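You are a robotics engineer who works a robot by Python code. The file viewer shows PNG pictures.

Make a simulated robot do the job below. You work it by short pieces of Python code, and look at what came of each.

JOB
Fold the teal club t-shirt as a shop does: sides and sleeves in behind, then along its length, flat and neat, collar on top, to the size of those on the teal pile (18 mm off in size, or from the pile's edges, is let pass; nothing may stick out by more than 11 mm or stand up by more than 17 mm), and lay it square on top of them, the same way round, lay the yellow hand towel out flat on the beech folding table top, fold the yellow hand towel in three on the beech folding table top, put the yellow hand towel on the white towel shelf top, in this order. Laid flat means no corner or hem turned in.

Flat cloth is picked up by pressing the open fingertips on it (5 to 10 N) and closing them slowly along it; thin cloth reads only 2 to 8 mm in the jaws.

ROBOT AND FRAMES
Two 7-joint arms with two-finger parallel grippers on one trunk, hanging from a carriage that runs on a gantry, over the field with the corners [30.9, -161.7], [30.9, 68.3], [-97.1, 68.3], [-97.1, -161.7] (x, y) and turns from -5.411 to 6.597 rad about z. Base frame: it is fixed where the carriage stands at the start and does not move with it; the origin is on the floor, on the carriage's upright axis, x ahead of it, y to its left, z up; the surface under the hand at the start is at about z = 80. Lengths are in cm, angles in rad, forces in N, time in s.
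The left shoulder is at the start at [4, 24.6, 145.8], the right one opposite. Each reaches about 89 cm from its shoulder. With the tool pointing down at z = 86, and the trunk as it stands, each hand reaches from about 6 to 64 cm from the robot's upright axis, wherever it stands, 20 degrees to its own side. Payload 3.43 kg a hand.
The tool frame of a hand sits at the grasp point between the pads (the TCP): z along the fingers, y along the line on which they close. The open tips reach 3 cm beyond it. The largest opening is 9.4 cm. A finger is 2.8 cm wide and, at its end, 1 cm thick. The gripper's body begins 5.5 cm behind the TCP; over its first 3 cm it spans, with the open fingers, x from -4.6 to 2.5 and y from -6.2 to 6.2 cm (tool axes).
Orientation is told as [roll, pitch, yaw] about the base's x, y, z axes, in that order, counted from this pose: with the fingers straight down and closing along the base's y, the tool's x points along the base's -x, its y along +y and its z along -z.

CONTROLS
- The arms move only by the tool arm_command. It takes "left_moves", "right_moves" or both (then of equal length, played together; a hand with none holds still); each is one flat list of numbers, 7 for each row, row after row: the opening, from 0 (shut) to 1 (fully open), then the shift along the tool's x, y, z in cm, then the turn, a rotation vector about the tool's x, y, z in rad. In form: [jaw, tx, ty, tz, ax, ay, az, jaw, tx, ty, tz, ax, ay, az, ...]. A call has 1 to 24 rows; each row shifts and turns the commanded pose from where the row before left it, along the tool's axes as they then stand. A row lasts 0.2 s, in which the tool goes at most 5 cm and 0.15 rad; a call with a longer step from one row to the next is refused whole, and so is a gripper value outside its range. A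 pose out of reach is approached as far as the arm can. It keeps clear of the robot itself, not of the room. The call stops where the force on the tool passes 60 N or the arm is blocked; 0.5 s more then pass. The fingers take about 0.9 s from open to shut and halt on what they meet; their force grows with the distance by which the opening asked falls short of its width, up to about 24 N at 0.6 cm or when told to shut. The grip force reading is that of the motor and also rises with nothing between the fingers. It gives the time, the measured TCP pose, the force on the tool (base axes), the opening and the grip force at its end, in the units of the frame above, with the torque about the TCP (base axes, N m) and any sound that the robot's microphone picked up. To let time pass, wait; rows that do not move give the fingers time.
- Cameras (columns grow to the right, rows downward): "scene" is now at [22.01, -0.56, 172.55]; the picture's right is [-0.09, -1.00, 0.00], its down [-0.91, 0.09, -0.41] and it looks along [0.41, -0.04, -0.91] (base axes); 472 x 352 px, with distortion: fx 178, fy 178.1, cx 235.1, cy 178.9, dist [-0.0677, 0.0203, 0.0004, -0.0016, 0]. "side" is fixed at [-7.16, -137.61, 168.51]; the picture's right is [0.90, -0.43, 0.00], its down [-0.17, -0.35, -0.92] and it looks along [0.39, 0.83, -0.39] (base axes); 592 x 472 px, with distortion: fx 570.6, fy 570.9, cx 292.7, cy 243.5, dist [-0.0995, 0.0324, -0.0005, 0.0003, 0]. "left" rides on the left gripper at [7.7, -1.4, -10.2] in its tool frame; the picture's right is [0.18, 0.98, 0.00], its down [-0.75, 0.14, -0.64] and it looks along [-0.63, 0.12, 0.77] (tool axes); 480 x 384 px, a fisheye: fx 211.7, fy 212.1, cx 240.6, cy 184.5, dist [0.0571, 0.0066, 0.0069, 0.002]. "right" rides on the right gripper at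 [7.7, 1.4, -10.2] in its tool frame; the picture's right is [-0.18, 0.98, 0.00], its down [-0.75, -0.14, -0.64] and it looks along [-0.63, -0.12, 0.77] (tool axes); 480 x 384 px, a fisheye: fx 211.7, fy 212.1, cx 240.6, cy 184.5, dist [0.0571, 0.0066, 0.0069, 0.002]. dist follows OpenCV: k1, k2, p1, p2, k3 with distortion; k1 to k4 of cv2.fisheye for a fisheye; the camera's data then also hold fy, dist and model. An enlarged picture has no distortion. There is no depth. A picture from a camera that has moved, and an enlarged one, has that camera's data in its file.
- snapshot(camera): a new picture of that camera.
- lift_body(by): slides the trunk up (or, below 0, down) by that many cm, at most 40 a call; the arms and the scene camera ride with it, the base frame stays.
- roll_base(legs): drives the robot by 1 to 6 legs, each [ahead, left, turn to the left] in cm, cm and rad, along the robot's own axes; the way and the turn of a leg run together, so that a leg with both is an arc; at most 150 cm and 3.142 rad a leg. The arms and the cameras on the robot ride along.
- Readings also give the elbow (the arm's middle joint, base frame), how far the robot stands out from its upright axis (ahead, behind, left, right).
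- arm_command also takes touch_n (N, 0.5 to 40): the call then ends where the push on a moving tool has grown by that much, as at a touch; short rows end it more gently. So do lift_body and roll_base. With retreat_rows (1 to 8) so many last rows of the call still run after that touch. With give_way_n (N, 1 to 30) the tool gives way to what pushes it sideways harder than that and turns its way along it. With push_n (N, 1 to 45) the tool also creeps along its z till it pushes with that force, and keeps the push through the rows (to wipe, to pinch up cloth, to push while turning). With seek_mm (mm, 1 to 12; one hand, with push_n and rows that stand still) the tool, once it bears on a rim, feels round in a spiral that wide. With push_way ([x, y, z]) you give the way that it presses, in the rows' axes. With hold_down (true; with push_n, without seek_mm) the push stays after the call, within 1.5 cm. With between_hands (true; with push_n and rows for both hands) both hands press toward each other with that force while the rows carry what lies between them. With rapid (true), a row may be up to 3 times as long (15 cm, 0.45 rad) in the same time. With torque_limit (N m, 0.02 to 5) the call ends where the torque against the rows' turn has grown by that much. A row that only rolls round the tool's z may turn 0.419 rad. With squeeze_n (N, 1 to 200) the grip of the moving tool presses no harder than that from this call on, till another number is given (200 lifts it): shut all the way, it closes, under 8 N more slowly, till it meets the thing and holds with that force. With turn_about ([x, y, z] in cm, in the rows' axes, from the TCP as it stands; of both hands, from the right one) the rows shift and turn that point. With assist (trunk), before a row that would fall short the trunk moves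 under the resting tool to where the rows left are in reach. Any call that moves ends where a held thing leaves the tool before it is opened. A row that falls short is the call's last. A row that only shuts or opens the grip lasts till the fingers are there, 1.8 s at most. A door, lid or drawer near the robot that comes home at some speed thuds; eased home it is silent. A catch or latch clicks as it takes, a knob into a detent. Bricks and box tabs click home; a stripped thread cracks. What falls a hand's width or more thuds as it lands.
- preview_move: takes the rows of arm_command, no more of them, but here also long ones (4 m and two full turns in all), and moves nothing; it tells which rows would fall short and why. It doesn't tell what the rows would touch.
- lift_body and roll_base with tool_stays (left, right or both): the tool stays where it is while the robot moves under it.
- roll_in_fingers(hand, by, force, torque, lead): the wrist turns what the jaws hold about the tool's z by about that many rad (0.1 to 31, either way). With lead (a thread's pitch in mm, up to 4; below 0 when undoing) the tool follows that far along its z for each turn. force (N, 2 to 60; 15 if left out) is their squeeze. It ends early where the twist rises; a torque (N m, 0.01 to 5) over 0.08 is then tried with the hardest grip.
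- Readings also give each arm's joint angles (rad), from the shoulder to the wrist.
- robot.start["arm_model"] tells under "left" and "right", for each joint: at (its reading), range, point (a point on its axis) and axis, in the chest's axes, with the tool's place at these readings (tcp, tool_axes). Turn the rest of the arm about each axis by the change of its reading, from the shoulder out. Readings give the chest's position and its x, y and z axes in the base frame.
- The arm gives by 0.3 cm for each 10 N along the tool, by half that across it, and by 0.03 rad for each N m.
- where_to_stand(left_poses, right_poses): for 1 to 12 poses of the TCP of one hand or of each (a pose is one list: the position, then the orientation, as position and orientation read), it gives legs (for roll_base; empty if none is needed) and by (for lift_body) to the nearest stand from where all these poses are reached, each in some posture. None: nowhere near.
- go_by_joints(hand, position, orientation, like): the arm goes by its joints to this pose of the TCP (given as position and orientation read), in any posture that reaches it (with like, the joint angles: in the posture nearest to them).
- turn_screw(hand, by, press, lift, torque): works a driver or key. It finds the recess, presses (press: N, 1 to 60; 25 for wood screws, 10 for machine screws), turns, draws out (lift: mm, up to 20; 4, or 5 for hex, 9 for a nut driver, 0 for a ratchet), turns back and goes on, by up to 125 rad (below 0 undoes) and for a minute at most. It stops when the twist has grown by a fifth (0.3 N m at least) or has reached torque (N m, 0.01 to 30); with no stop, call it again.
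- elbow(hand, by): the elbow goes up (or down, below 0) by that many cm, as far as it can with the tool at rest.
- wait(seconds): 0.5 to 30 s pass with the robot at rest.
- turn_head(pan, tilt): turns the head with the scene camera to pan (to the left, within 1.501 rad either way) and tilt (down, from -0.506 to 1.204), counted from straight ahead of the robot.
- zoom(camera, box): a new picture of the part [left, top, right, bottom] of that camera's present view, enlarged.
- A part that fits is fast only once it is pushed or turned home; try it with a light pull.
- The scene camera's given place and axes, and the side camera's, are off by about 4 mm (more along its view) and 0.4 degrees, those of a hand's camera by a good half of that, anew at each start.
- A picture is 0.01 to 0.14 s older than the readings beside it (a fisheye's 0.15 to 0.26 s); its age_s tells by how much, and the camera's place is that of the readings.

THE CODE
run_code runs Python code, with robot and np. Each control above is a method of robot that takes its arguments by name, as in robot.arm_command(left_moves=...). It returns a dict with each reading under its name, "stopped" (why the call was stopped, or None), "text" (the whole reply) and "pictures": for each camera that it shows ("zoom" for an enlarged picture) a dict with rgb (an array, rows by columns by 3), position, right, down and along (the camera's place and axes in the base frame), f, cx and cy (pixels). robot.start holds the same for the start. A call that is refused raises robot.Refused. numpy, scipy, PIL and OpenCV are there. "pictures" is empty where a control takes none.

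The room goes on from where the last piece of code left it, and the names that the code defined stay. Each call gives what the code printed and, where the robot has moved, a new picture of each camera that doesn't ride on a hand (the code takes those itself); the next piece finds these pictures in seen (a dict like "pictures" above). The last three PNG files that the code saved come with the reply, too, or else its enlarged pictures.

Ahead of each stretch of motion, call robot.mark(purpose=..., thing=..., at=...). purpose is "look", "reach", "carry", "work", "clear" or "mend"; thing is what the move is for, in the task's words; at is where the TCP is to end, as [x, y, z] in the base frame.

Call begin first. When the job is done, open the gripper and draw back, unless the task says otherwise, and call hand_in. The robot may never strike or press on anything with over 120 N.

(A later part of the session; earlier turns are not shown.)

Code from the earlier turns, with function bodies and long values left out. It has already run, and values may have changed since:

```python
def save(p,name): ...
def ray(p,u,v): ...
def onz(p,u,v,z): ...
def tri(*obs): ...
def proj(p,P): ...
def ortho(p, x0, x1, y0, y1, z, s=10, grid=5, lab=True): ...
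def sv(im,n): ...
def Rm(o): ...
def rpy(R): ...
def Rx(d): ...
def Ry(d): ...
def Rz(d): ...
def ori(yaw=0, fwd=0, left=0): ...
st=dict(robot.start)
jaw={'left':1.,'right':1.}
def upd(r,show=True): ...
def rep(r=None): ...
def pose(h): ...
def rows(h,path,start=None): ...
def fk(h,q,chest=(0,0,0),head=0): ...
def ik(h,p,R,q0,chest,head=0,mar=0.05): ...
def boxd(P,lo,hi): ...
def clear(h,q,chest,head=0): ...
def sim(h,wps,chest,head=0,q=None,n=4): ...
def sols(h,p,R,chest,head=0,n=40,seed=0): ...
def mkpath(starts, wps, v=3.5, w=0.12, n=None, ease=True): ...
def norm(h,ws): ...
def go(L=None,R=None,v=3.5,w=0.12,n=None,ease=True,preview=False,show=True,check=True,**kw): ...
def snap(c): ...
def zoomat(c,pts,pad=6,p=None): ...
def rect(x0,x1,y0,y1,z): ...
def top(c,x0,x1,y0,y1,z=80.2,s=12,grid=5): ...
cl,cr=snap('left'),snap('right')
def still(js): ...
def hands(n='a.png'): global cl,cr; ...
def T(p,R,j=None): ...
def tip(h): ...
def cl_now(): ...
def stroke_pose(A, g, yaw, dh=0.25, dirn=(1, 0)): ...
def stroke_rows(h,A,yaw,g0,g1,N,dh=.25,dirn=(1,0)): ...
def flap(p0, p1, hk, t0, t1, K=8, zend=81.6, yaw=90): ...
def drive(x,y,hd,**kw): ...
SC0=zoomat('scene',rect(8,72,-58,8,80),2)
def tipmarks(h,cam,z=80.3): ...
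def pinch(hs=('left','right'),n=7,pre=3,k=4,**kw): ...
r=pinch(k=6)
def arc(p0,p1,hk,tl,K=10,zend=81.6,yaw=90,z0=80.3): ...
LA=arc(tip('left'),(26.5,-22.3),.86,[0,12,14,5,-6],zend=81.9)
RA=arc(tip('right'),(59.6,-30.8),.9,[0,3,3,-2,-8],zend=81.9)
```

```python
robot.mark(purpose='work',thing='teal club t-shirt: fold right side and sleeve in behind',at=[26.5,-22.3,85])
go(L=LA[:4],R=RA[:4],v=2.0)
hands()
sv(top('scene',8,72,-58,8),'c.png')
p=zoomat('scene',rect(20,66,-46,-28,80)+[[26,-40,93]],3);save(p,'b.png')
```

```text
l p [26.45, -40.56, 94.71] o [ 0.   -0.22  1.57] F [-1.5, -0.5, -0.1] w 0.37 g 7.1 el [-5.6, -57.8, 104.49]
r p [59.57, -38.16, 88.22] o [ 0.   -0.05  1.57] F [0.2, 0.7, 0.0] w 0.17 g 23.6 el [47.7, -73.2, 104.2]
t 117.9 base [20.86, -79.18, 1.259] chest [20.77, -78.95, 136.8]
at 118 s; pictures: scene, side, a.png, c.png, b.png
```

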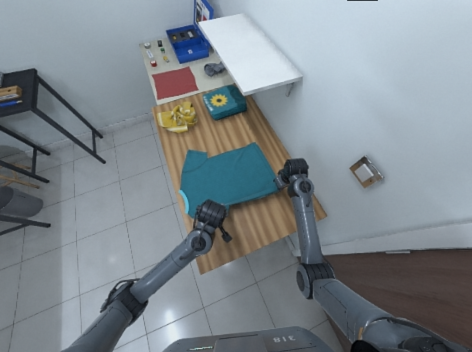

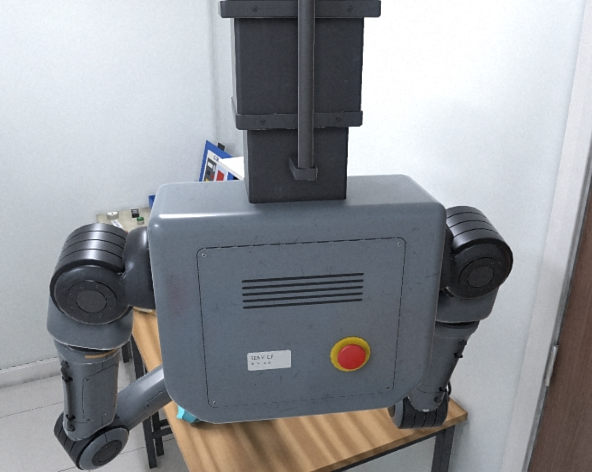

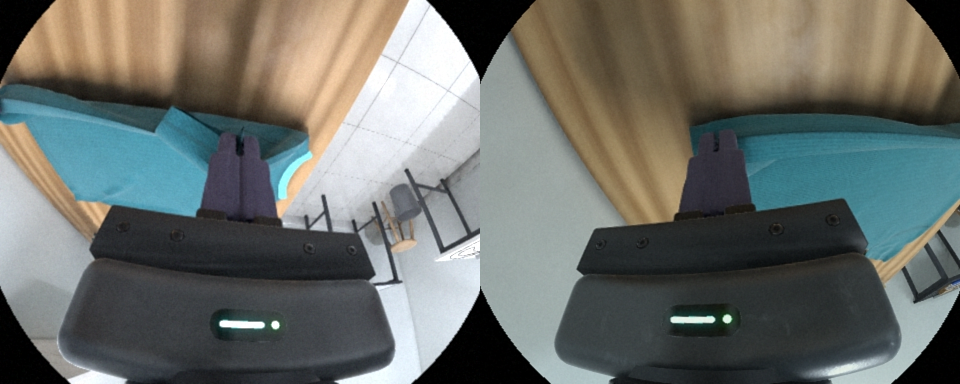

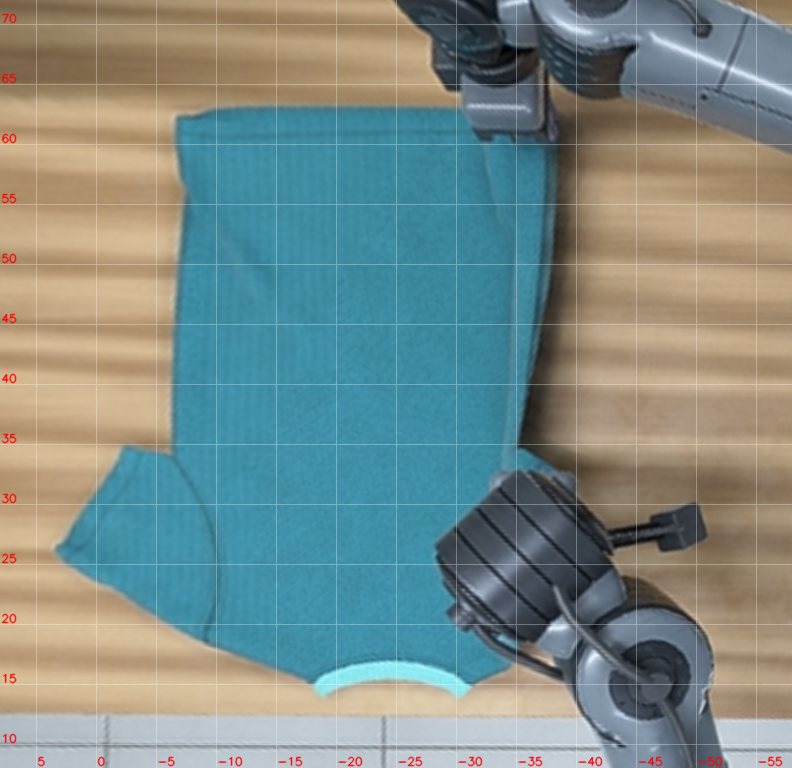

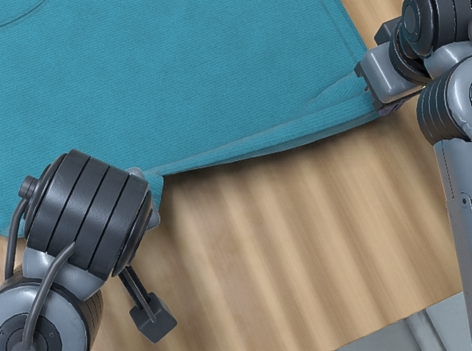

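```python
go(L=LA[4:],R=RA[4:],v=2.0)
hands()
sv(top('scene',8,72,-58,8),'c.png')
sv(np.hstack([ortho(cl,10,44,-42,-16,80.6,18,2),ortho(cr,34,68,-42,-16,80.6,18,2)]),'b.png')
```

```text
l p [26.4, -22.0, 84.94] o [0.   0.1  1.57] F [-0.2, 0.3, 1.4] w 0.37 g 7.1 el [9.6, -51.6, 108.9]
r p [59.68, -30.38, 84.88] o [-0.01  0.14  1.57] F [1.9, 0.5, 0.8] w 0.17 g 23.8 el [51.3, -62.4, 110.1]
t 121.4 base [20.86, -79.19, 1.259] chest [20.77, -78.96, 136.8]
at 121 s; pictures: scene, side, a.png, c.png, b.png
```

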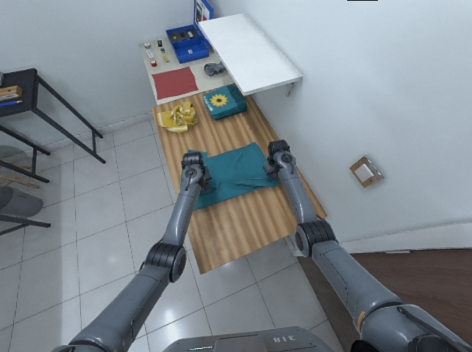

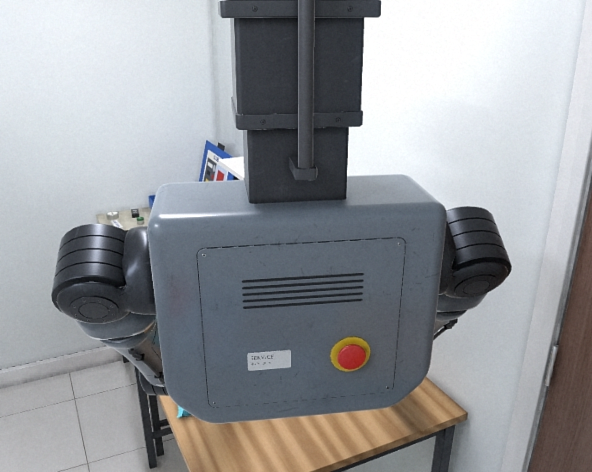

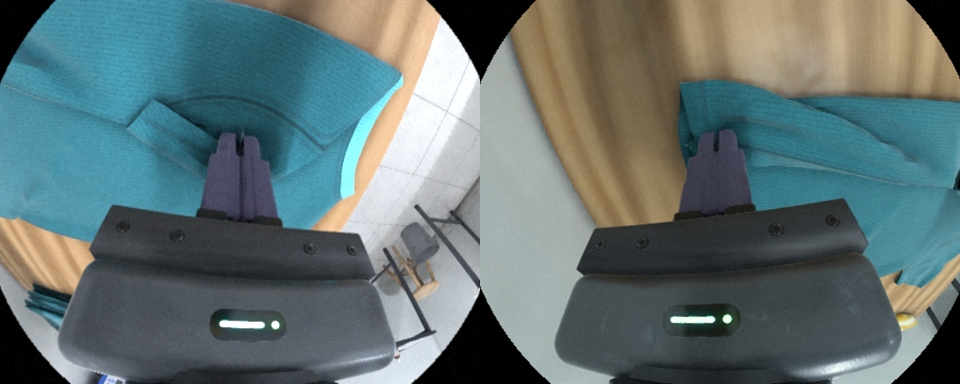

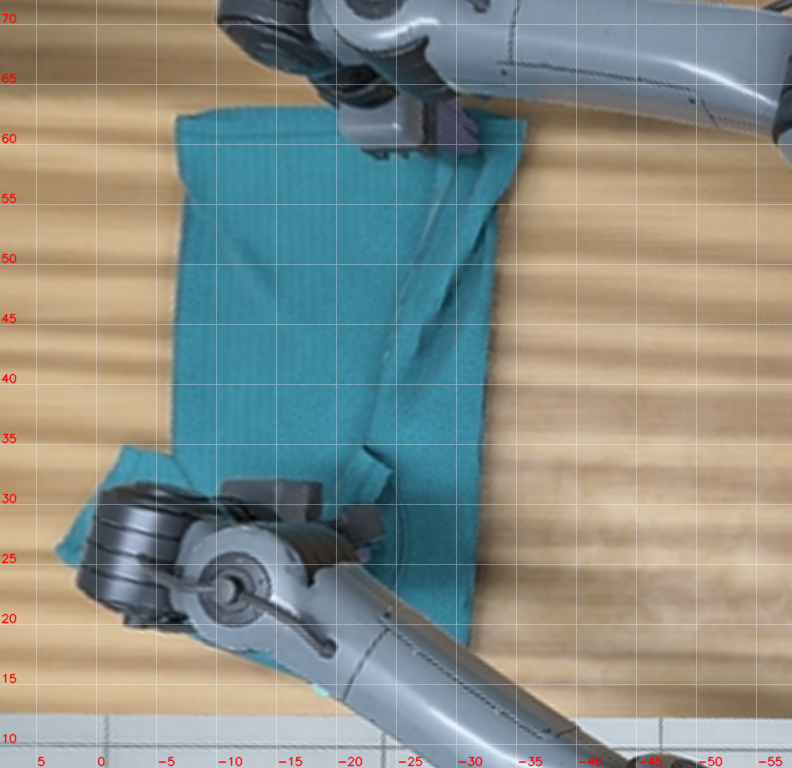

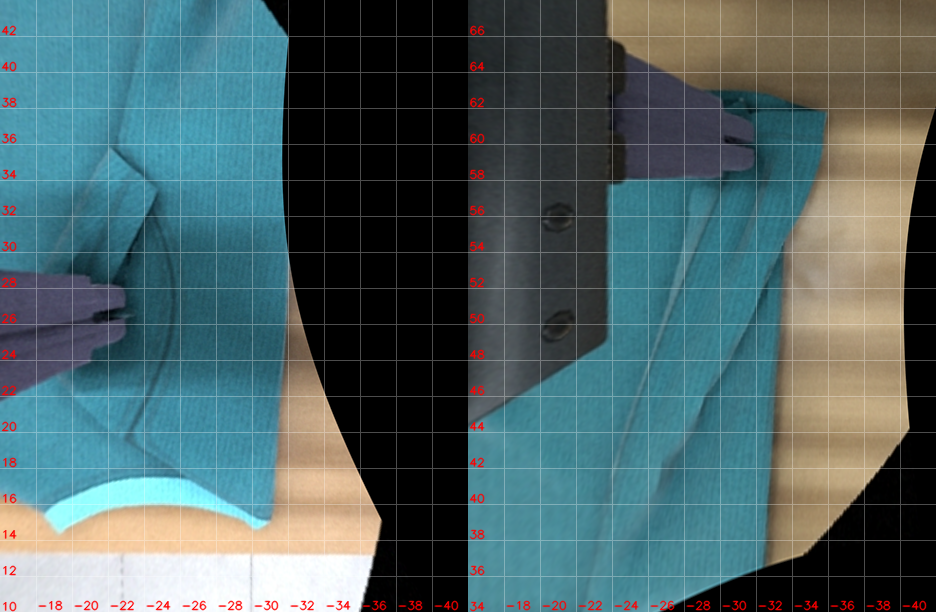

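```python
robot.mark(purpose='mend',thing='teal club t-shirt: lay the right side back out',at=[26.4,-48,85])
def P(x,y,z,t=0,j=None,yaw=90): return T([x,y,z],ori(yaw,0,t),j)
LA=[P(26.4,-24,87,4),P(26.4,-28,92.5,16),P(26.4,-33,95.5,22),P(26.4,-40,90.5,14),P(26.4,-45,85.5,6),P(26.4,-48.8,81.8,0)]
RA=[P(59.6,-31,84,-4),P(59.6,-32.5,86,0),P(59.6,-35,87,3),P(59.6,-38,84.7,2),P(59.6,-40.3,82.5,0),P(59.6,-42.0,80.45,0)]
go(L=LA,R=RA,v=2.2)
r=upd(robot.arm_command(right_moves=still([.2,.3,.4])));jaw['right']=.4
hands()
sv(top('scene',8,72,-58,8),'c.png')
sv(np.hstack([ortho(cl,18,36,-56,-42,80.3,32,1*2),ortho(cr,50,68,-48,-34,80.3,32,2)]),'b.png')
```

```text
l p [26.46, -48.78, 84.9] o [ 0.   -0.    1.57] F [-1.1, 1.2, 1.2] w 0.37 g 6.4 el [-4.31, -66.4, 102.9]
r p [59.55, -42.02, 83.45] o [ 0.   -0.    1.57] F [0.3, 0.9, 0.0] w 0.17 g 24.3 el [47.5, -76.2, 103.5]
t 126.0 base [20.86, -79.18, 1.259] chest [20.77, -78.95, 136.81]
l p [26.45, -48.77, 84.91] o [ 0.   -0.    1.57] F [-1.0, 1.1, 1.2] w 0.37 g 6.4 el [-4.31, -66.4, 102.9]
r p [59.55, -42.02, 83.45] o [ 0.   -0.    1.57] F [0.3, 0.6, -0.4] w 3.77 g 0.1 el [47.5, -76.2, 103.5]
t 127.6 base [20.86, -79.18, 1.259] chest [20.77, -78.95, 136.8]
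at 128 s; pictures: scene, side, a.png, c.png, b.png
```

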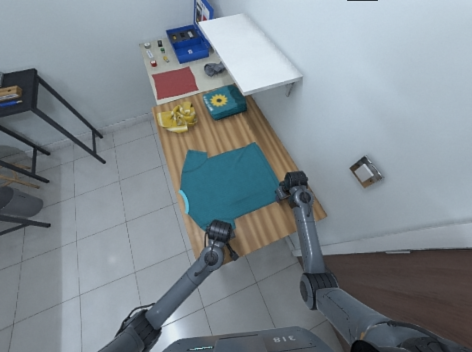

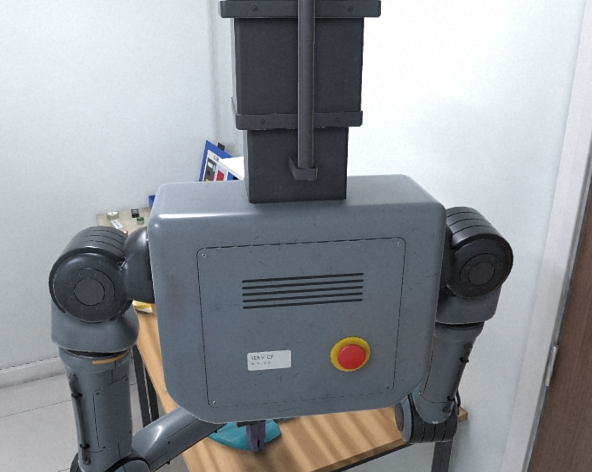

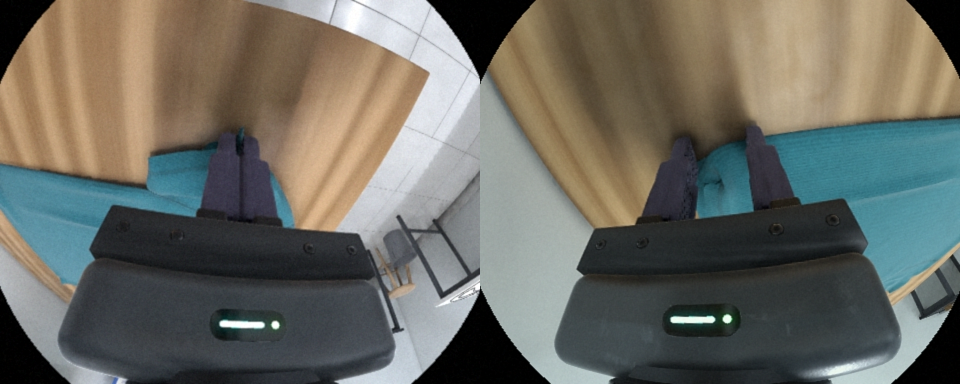

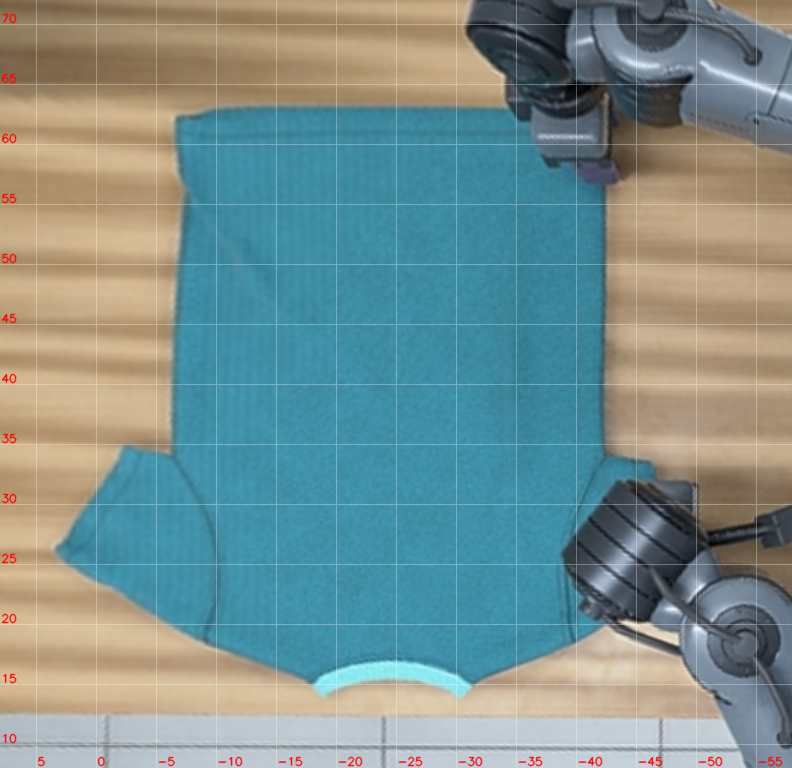

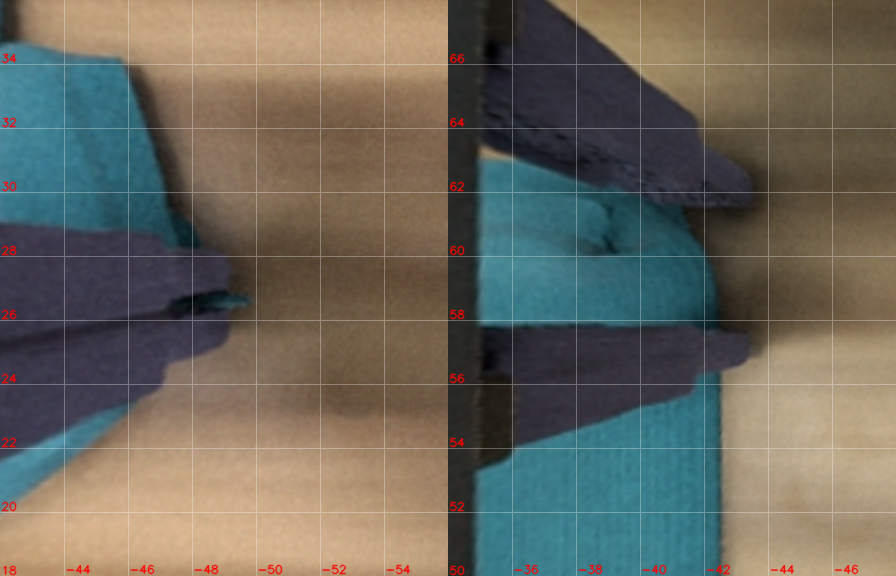

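```python
p2=robot.zoom(camera='right',box=[185,110,315,215])['pictures']['zoom'];save(p2,'a.png')
p=zoomat('scene',rect(54,65,-45,-34,80),3);save(p,'b.png')
```

```text
at 128 s; pictures: a.png, b.png
```

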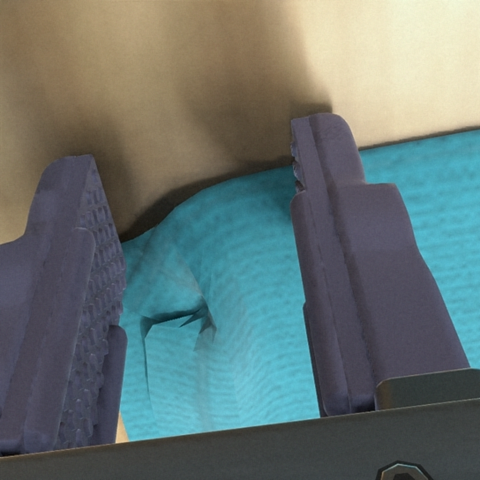

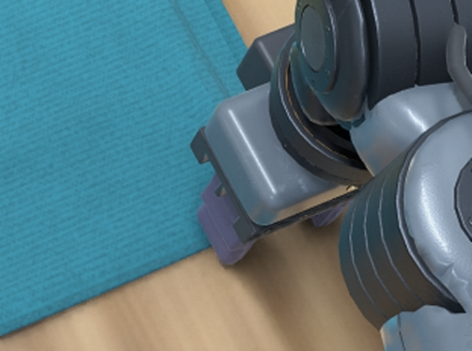

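```python
go(R=[([59.3,-42.05,85.0],),([58.0,-42.05,85.0],),([57.9,-42.05,83.5],)],v=1.0,show=False)
r=upd(robot.arm_command(right_moves=still([.4,.4,.4,.33,.26,.19,.13,0,0]),push_n=8));jaw['right']=0.
hands()
p2=robot.zoom(camera='right',box=[175,90,325,215])['pictures']['zoom'];save(p2,'b.png')
sv(top('scene',8,72,-58,8),'c.png')
```

```text
l p [26.51, -48.71, 84.92] o [ 0.   -0.    1.57] F [-0.7, 1.2, 0.5] w 0.37 g 7.2 el [-4.31, -66.4, 102.9]
r p [58.02, -41.81, 83.23] o [ 0.   -0.01  1.57] F [0.3, 0.4, 8.3] w 0.34 g 6.5 el [47.2, -76.6, 103.4]
t 137.2 base [20.86, -79.18, 1.259] chest [20.81, -78.91, 136.81]
at 137 s; pictures: scene, side, a.png, b.png, c.png
```

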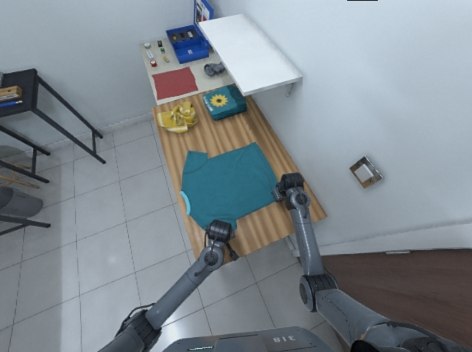

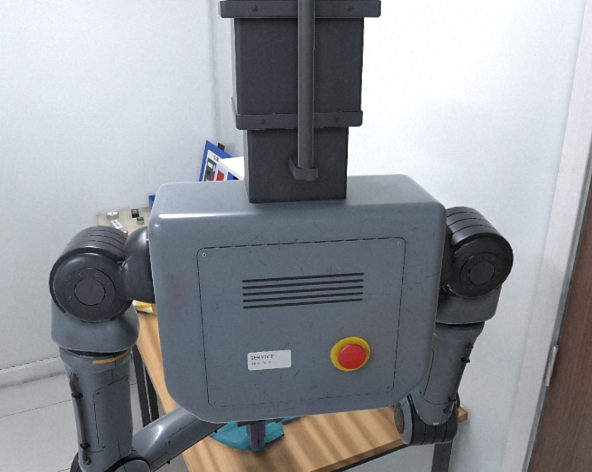

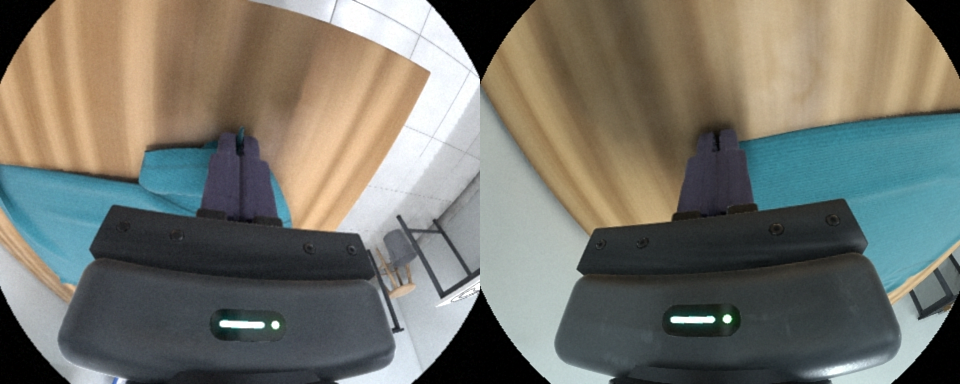

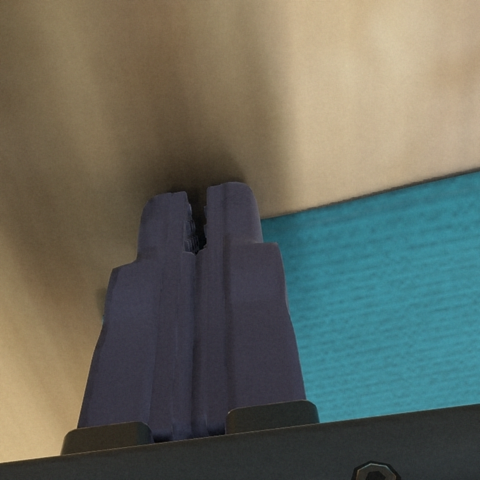

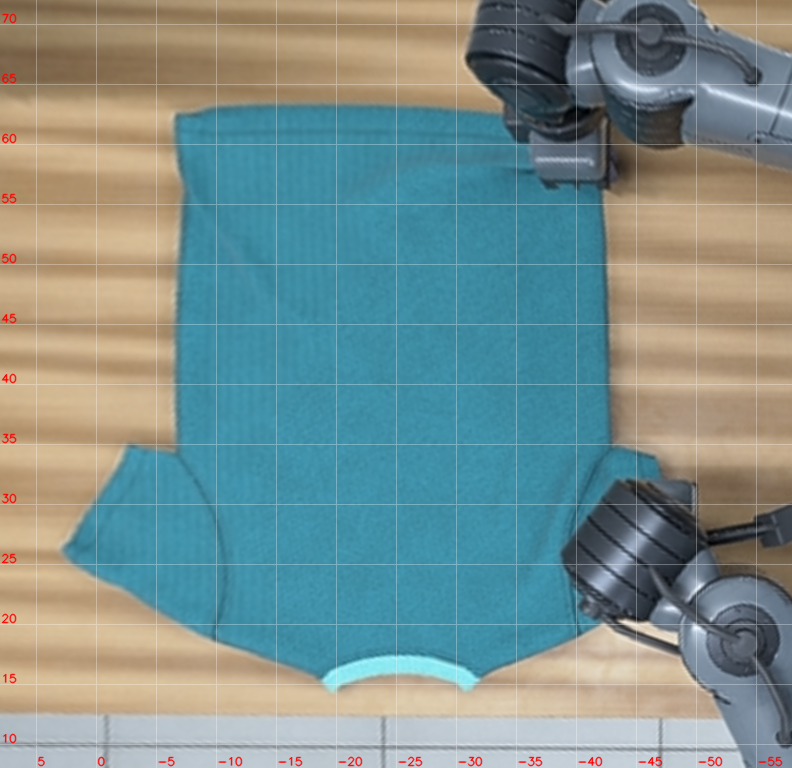

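```python
rep()
robot.mark(purpose='work',thing='teal club t-shirt: fold right side and sleeve in behind',at=[26.6,-24,85])
LA=[P(26.7,-47,84.5,3),P(26.8,-42.5,87.8,7),P(26.8,-36.5,89.3,9),P(26.8,-31.5,86.8,5),P(26.8,-27.5,84.0,0),P(26.8,-24.3,82.1,-6)]
RA=[P(58.1,-41,81.9,0),P(58.2,-39.3,83.4,0),P(58.2,-36.6,84.3,-2),P(58.2,-34.3,83.5,-4),P(58.2,-32.6,82.6,-6),P(58.2,-31.2,81.9,-8)]
go(L=LA,R=RA,v=1.8)
hands()
sv(top('scene',8,72,-58,8),'c.png')
sv(np.hstack([ortho(cl,10,44,-42,-16,80.6,18,2),ortho(cr,34,68,-42,-16,80.6,18,2)]),'b.png')
```

```text
l p [26.51, -48.71, 84.92] o [ 0.   -0.    1.57] F [-0.7, 1.2, 0.5] w 0.37 g 7.2 el [-4.31, -66.4, 102.9]
r p [58.02, -41.81, 83.23] o [ 0.   -0.01  1.57] F [0.3, 0.4, 8.3] w 0.34 g 6.5 el [47.2, -76.6, 103.4]
t 137.2 base [20.86, -79.18, 1.259] chest [20.81, -78.91, 136.81]
l p [26.81, -24.0, 84.99] o [-0.01  0.11  1.57] F [-0.9, -0.7, 0.1] w 0.37 g 6.7 el [9.4, -53.1, 108.0]
r p [58.06, -30.96, 84.39] o [0.   0.14 1.57] F [0.5, -1.0, 1.0] w 0.31 g 5.8 el [50.5, -63.1, 109.4]
t 141.4 base [20.86, -79.18, 1.259] chest [20.77, -78.93, 136.79]
at 142 s; pictures: scene, side, a.png, c.png, b.png
```

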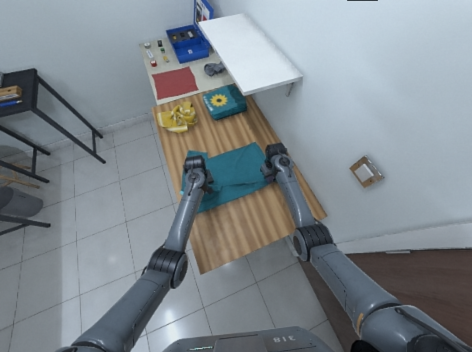

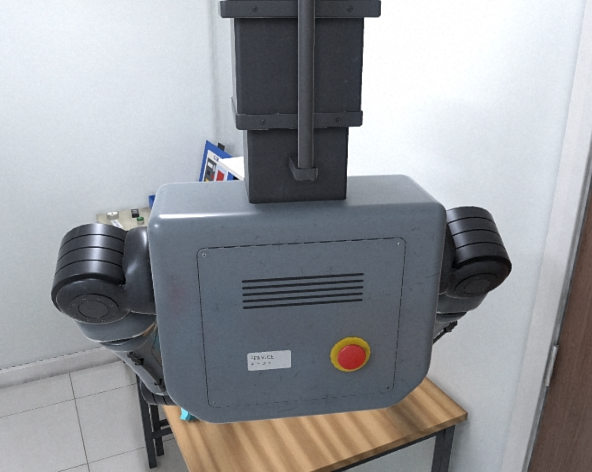

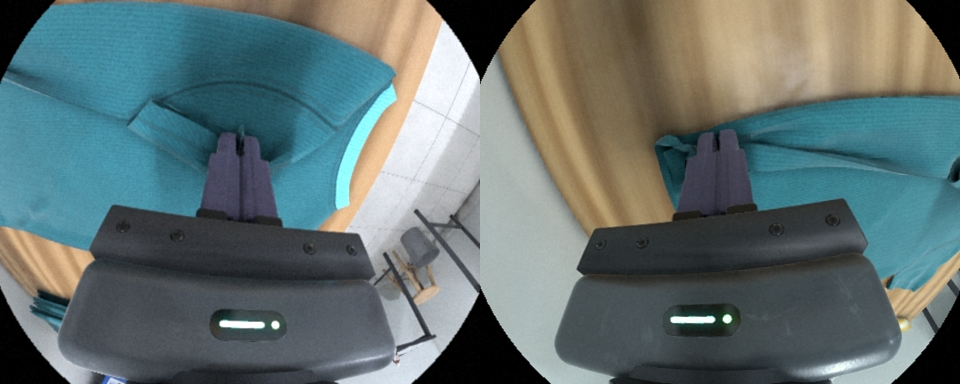

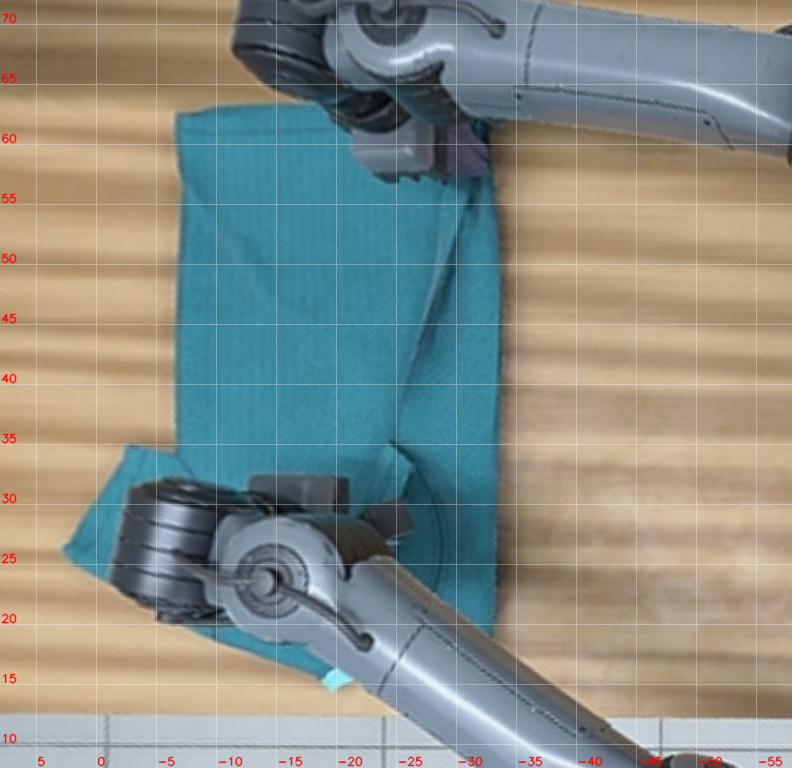

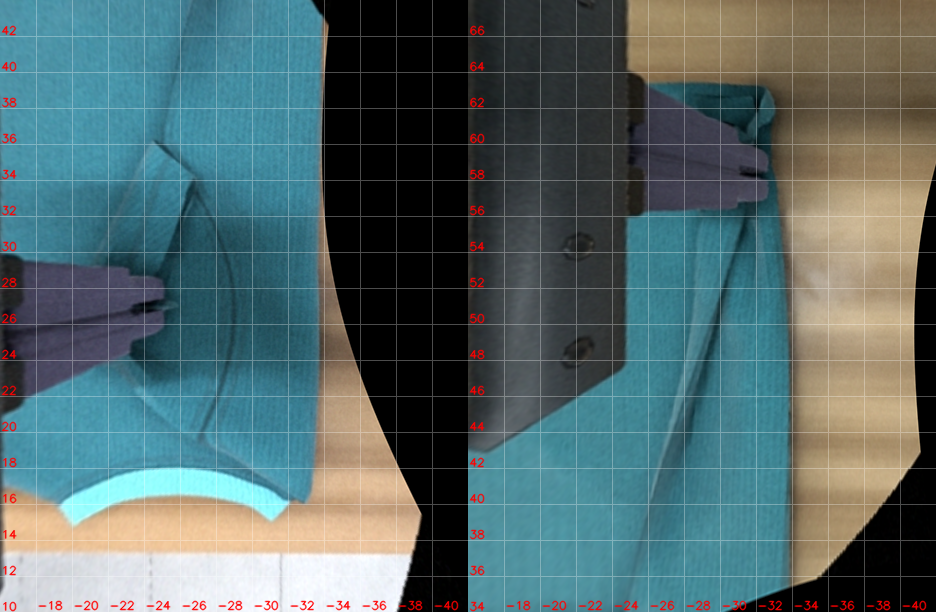

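```python
robot.mark(purpose='mend',thing='teal club t-shirt: set the right fold line',at=[26.8,-27.3,85])
LA=[P(26.8,-28,87.5,6),P(26.8,-32.5,92,14),P(26.8,-37,92,15),P(26.8,-38.5,89,10),P(26.8,-35,86.5,4),P(26.8,-31,84,-2),P(26.8,-27.3,82.1,-8)]
RA=[P(58.1,-31.8,82.8,-6),P(58.1,-32.8,83.8,-4),P(58.1,-34.2,84.3,-3),P(58.1,-34.8,84,-3),P(58.1,-33.8,83.4,-6),P(58.1,-32.8,82.7,-10),P(58.1,-31.9,82.1,-14)]
go(L=LA,R=RA,v=2.0)
hands()
sv(top('scene',8,72,-58,8),'c.png')
sv(np.hstack([ortho(cl,10,44,-42,-16,80.6,18,2),ortho(cr,34,68,-42,-16,80.6,18,2)]),'b.png')
```

```text
l p [26.74, -26.93, 85.0] o [0.   0.14 1.57] F [-1.5, -1.0, 0.2] w 0.37 g 6.7 el [8.6, -55.0, 106.8]
r p [58.14, -31.19, 84.97] o [-0.    0.24  1.57] F [0.2, 0.8, 0.6] w 0.31 g 6.1 el [51.0, -61.3, 110.9]
t 146.1 base [20.86, -79.18, 1.259] chest [20.77, -78.96, 136.79]
at 146 s; pictures: scene, side, a.png, c.png, b.png
```

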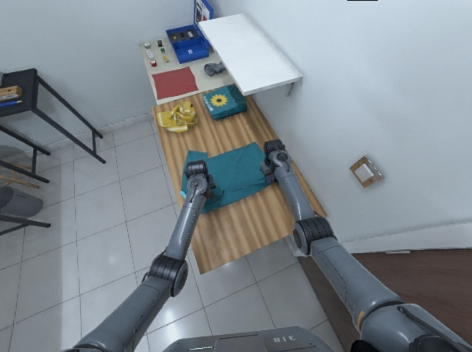

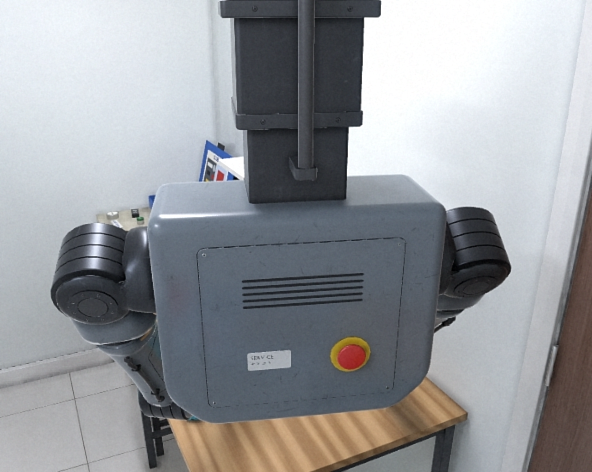

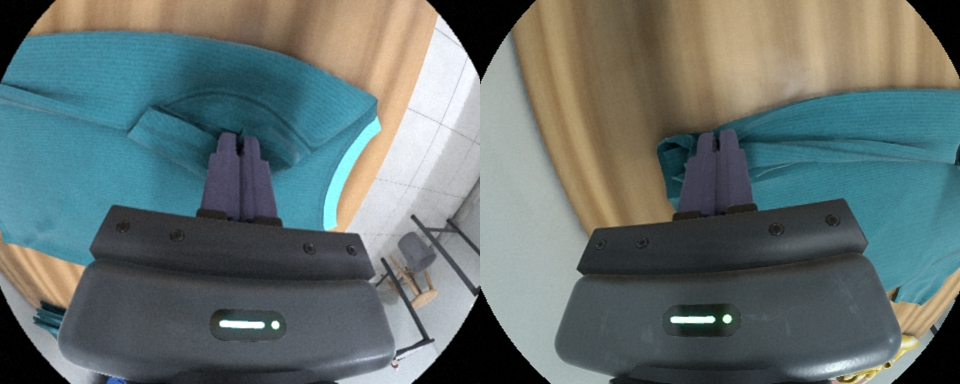

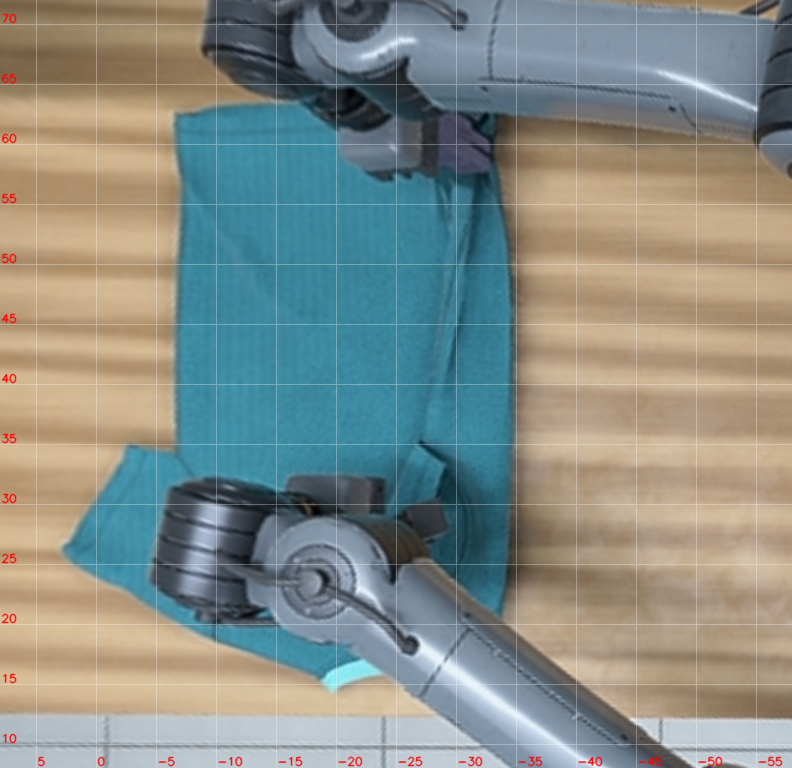

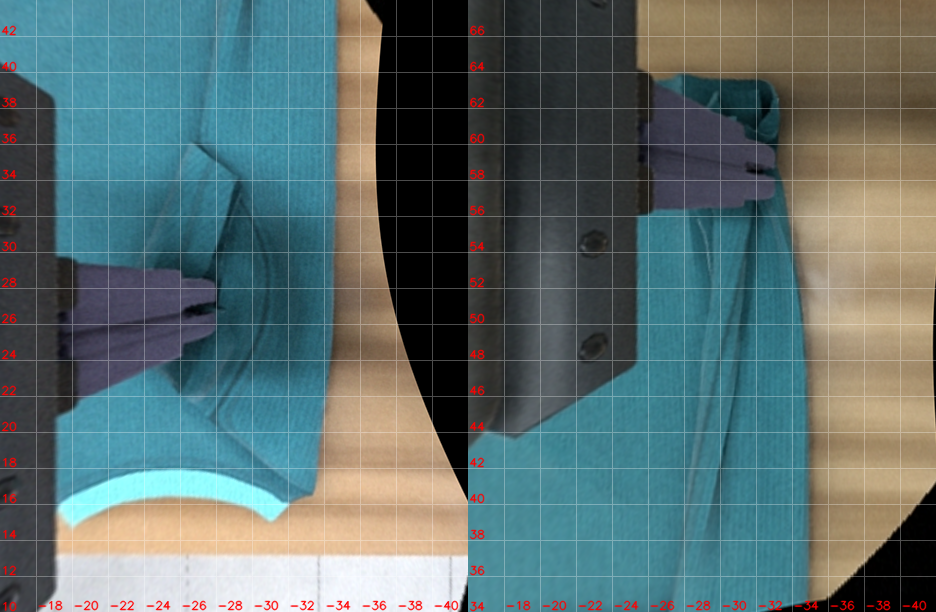

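```python
robot.mark(purpose='clear',thing='teal club t-shirt right side',at=[26.8,-24,89])
r=upd(robot.arm_command(left_moves=still([.42]),right_moves=still([.48])),False);jaw.update(left=.42,right=.48)
go(L=[P(26.8,-25.8,83.5,-5),P(26.8,-24.5,86.5,2)],R=[P(58.1,-30.3,83.5,-10),P(58.1,-28.8,86.5,0)],v=1.6)
hands()
sv(top('scene',8,72,-58,8),'c.png')
sv(np.hstack([ortho(cl,10,44,-42,-16,80.8,18,2),ortho(cr,34,68,-42,-16,80.8,18,2)]),'b.png')
```

```text
l p [26.84, -24.65, 89.5] o [ 0.   -0.04  1.57] F [-2.4, -0.2, -0.8] w 3.98 g 0.2 el [6.4, -54.6, 106.3]
r p [58.08, -28.77, 89.51] o [ 0.   -0.    1.57] F [0.7, 0.8, -1.2] w 4.56 g 0.0 el [49.8, -64.1, 108.6]
t 149.1 base [20.86, -79.18, 1.259] chest [20.77, -78.95, 136.79]
at 149 s; pictures: scene, side, a.png, c.png, b.png
```

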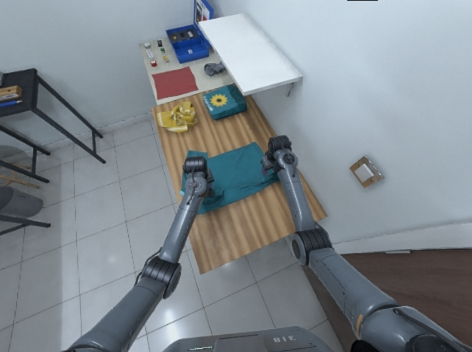

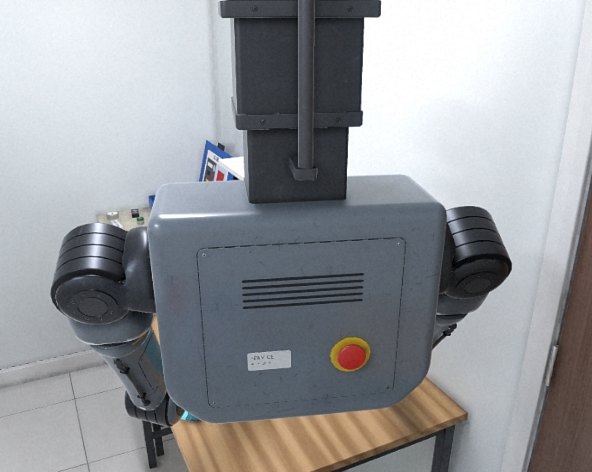

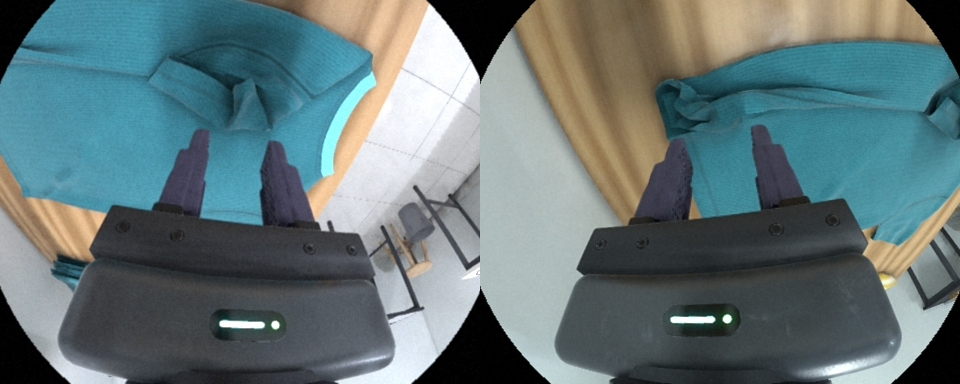

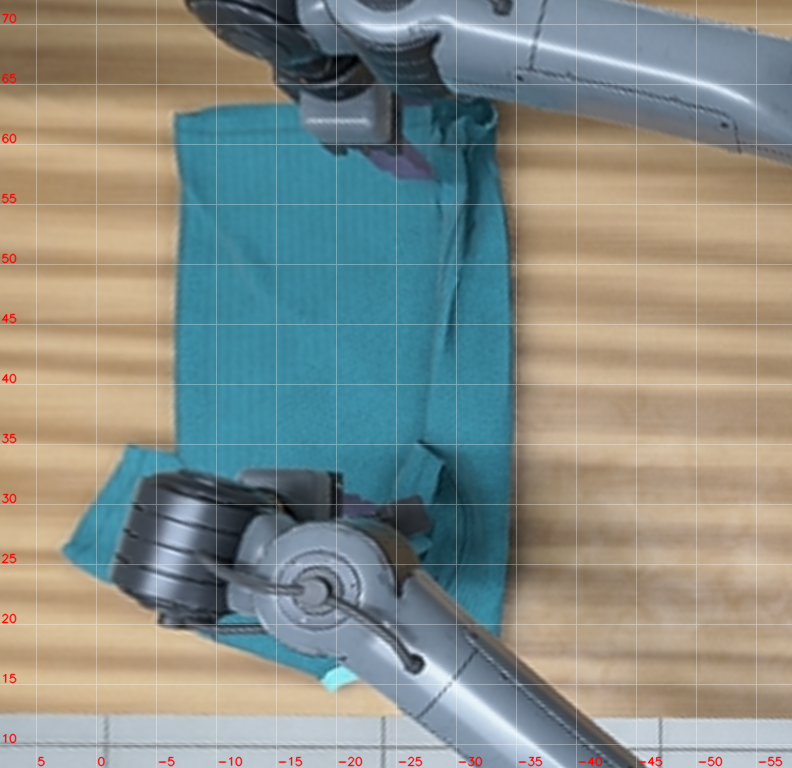

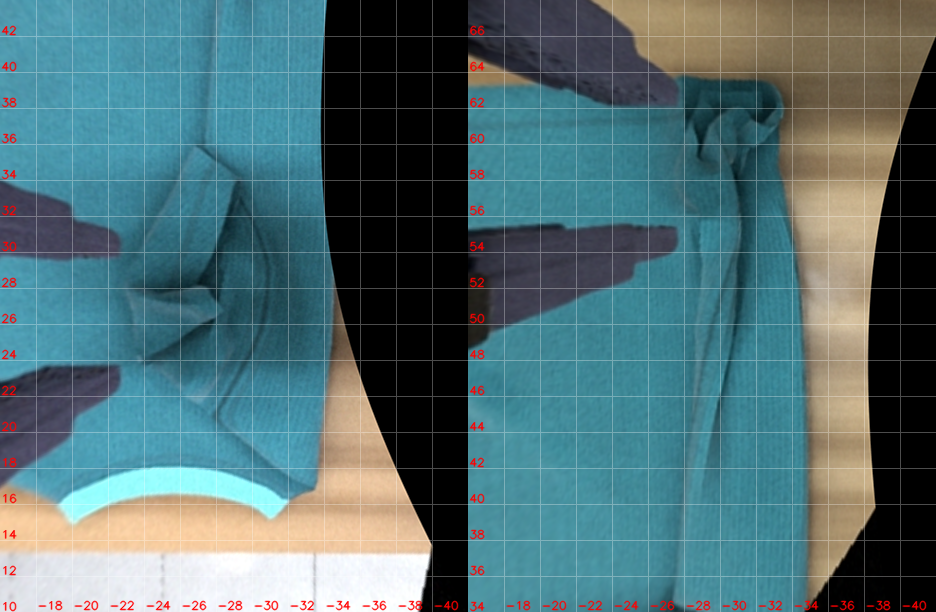

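```python
p1=robot.zoom(camera='left',box=[140,20,330,160])['pictures']['zoom'];p2=robot.zoom(camera='right',box=[160,45,320,165])['pictures']['zoom']
save(p1,'a.png');save(p2,'b.png')
p=zoomat('scene',rect(46,66,-38,-24,80),3);save(p,'c.png')
```

```text
at 149 s; pictures: a.png, b.png, c.png
```

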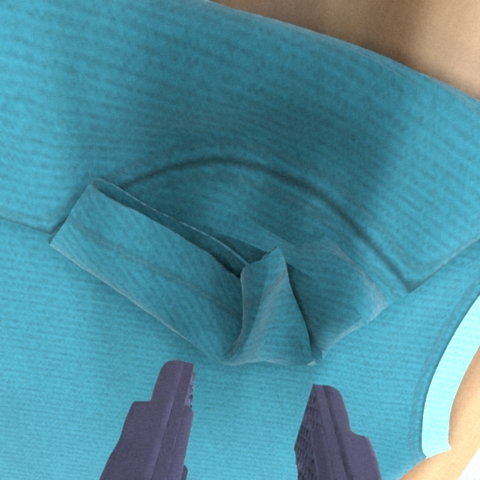

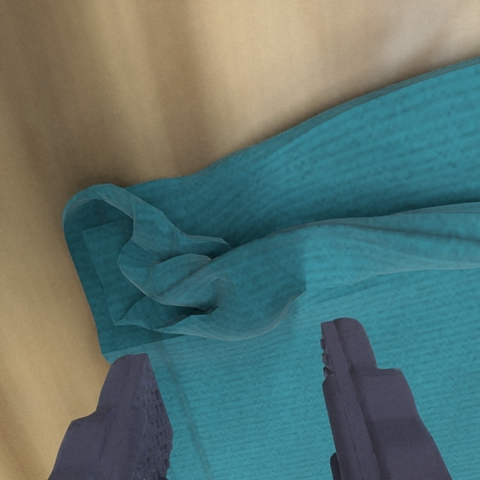

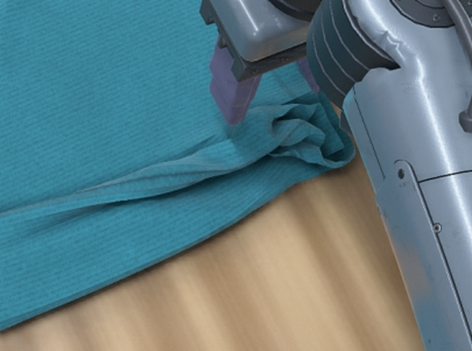

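```python
robot.mark(purpose='mend',thing='teal club t-shirt: stroke right sleeve and hem corner flat',at=[28.5,-26.8,83.5])
AL,AR=[27.0,-32.0,80.9],[54.0,-33.3,80.9];dL,dR=(.25,.97),(.707,.707);yL,yR=-14.5,135
def up(w,dz): return (w[0]+[0,0,dz],w[1],w[2])
wl,wr=stroke_pose(AL,1.25,yL,.25,dL),stroke_pose(AR,1.25,yR,.25,dR)
go(L=[up(wl,3.5),wl],R=[up(wr,3.5),wr],v=1.5,w=.14)
hands('a.png')
r=upd(robot.arm_command(left_moves=still([jaw['left']]*3),right_moves=still([jaw['right']]*3),push_n=6))
r=upd(robot.arm_command(left_moves=stroke_rows('left',AL,yL,1.25,9.4,16,.25,dL),right_moves=stroke_rows('right',AR,yR,1.25,9.4,16,.25,dR),push_n=6));jaw.update(left=1.,right=1.)
hands('b.png')
sv(top('scene',8,72,-58,8),'c.png')
```

```text
l p [27.21, -31.28, 84.0] o [ 0.11  0.   -0.26] F [-1.2, 1.2, 2.5] w 1.26 g 0.1 el [2.4, -59.5, 104.0]
r p [54.53, -32.76, 84.01] o [-0.11  0.    2.35] F [0.6, 0.8, -0.7] w 0.92 g 0.0 el [50.4, -69.8, 105.7]
t 153.6 base [20.86, -79.18, 1.259] chest [20.77, -78.95, 136.79]
l p [27.22, -31.26, 83.79] o [ 0.11  0.   -0.26] F [-1.4, 1.0, 2.9] w 1.26 g 0.2 el [2.4, -59.5, 104.0]
r p [54.55, -32.72, 83.55] o [-0.11  0.    2.35] F [0.3, -0.5, 3.1] w 1.19 g 0.1 el [50.5, -69.8, 105.7]
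t 154.4 base [20.86, -79.18, 1.259] chest [20.78, -78.94, 136.8]
l p [28.42, -26.91, 83.53] o [ 0.02 -0.   -0.25] F [2.4, -2.3, 5.6] w 9.38 g 0.0 el [6.3, -55.3, 106.0]
r p [57.54, -29.6, 83.51] o [-0.03  0.    2.36] F [-4.5, -1.7, 5.0] w 9.32 g 0.1 el [51.5, -64.7, 108.5]
t 158.8 base [20.86, -79.18, 1.259] chest [20.79, -78.93, 136.79]
at 159 s; pictures: scene, side, a.png, b.png, c.png
```

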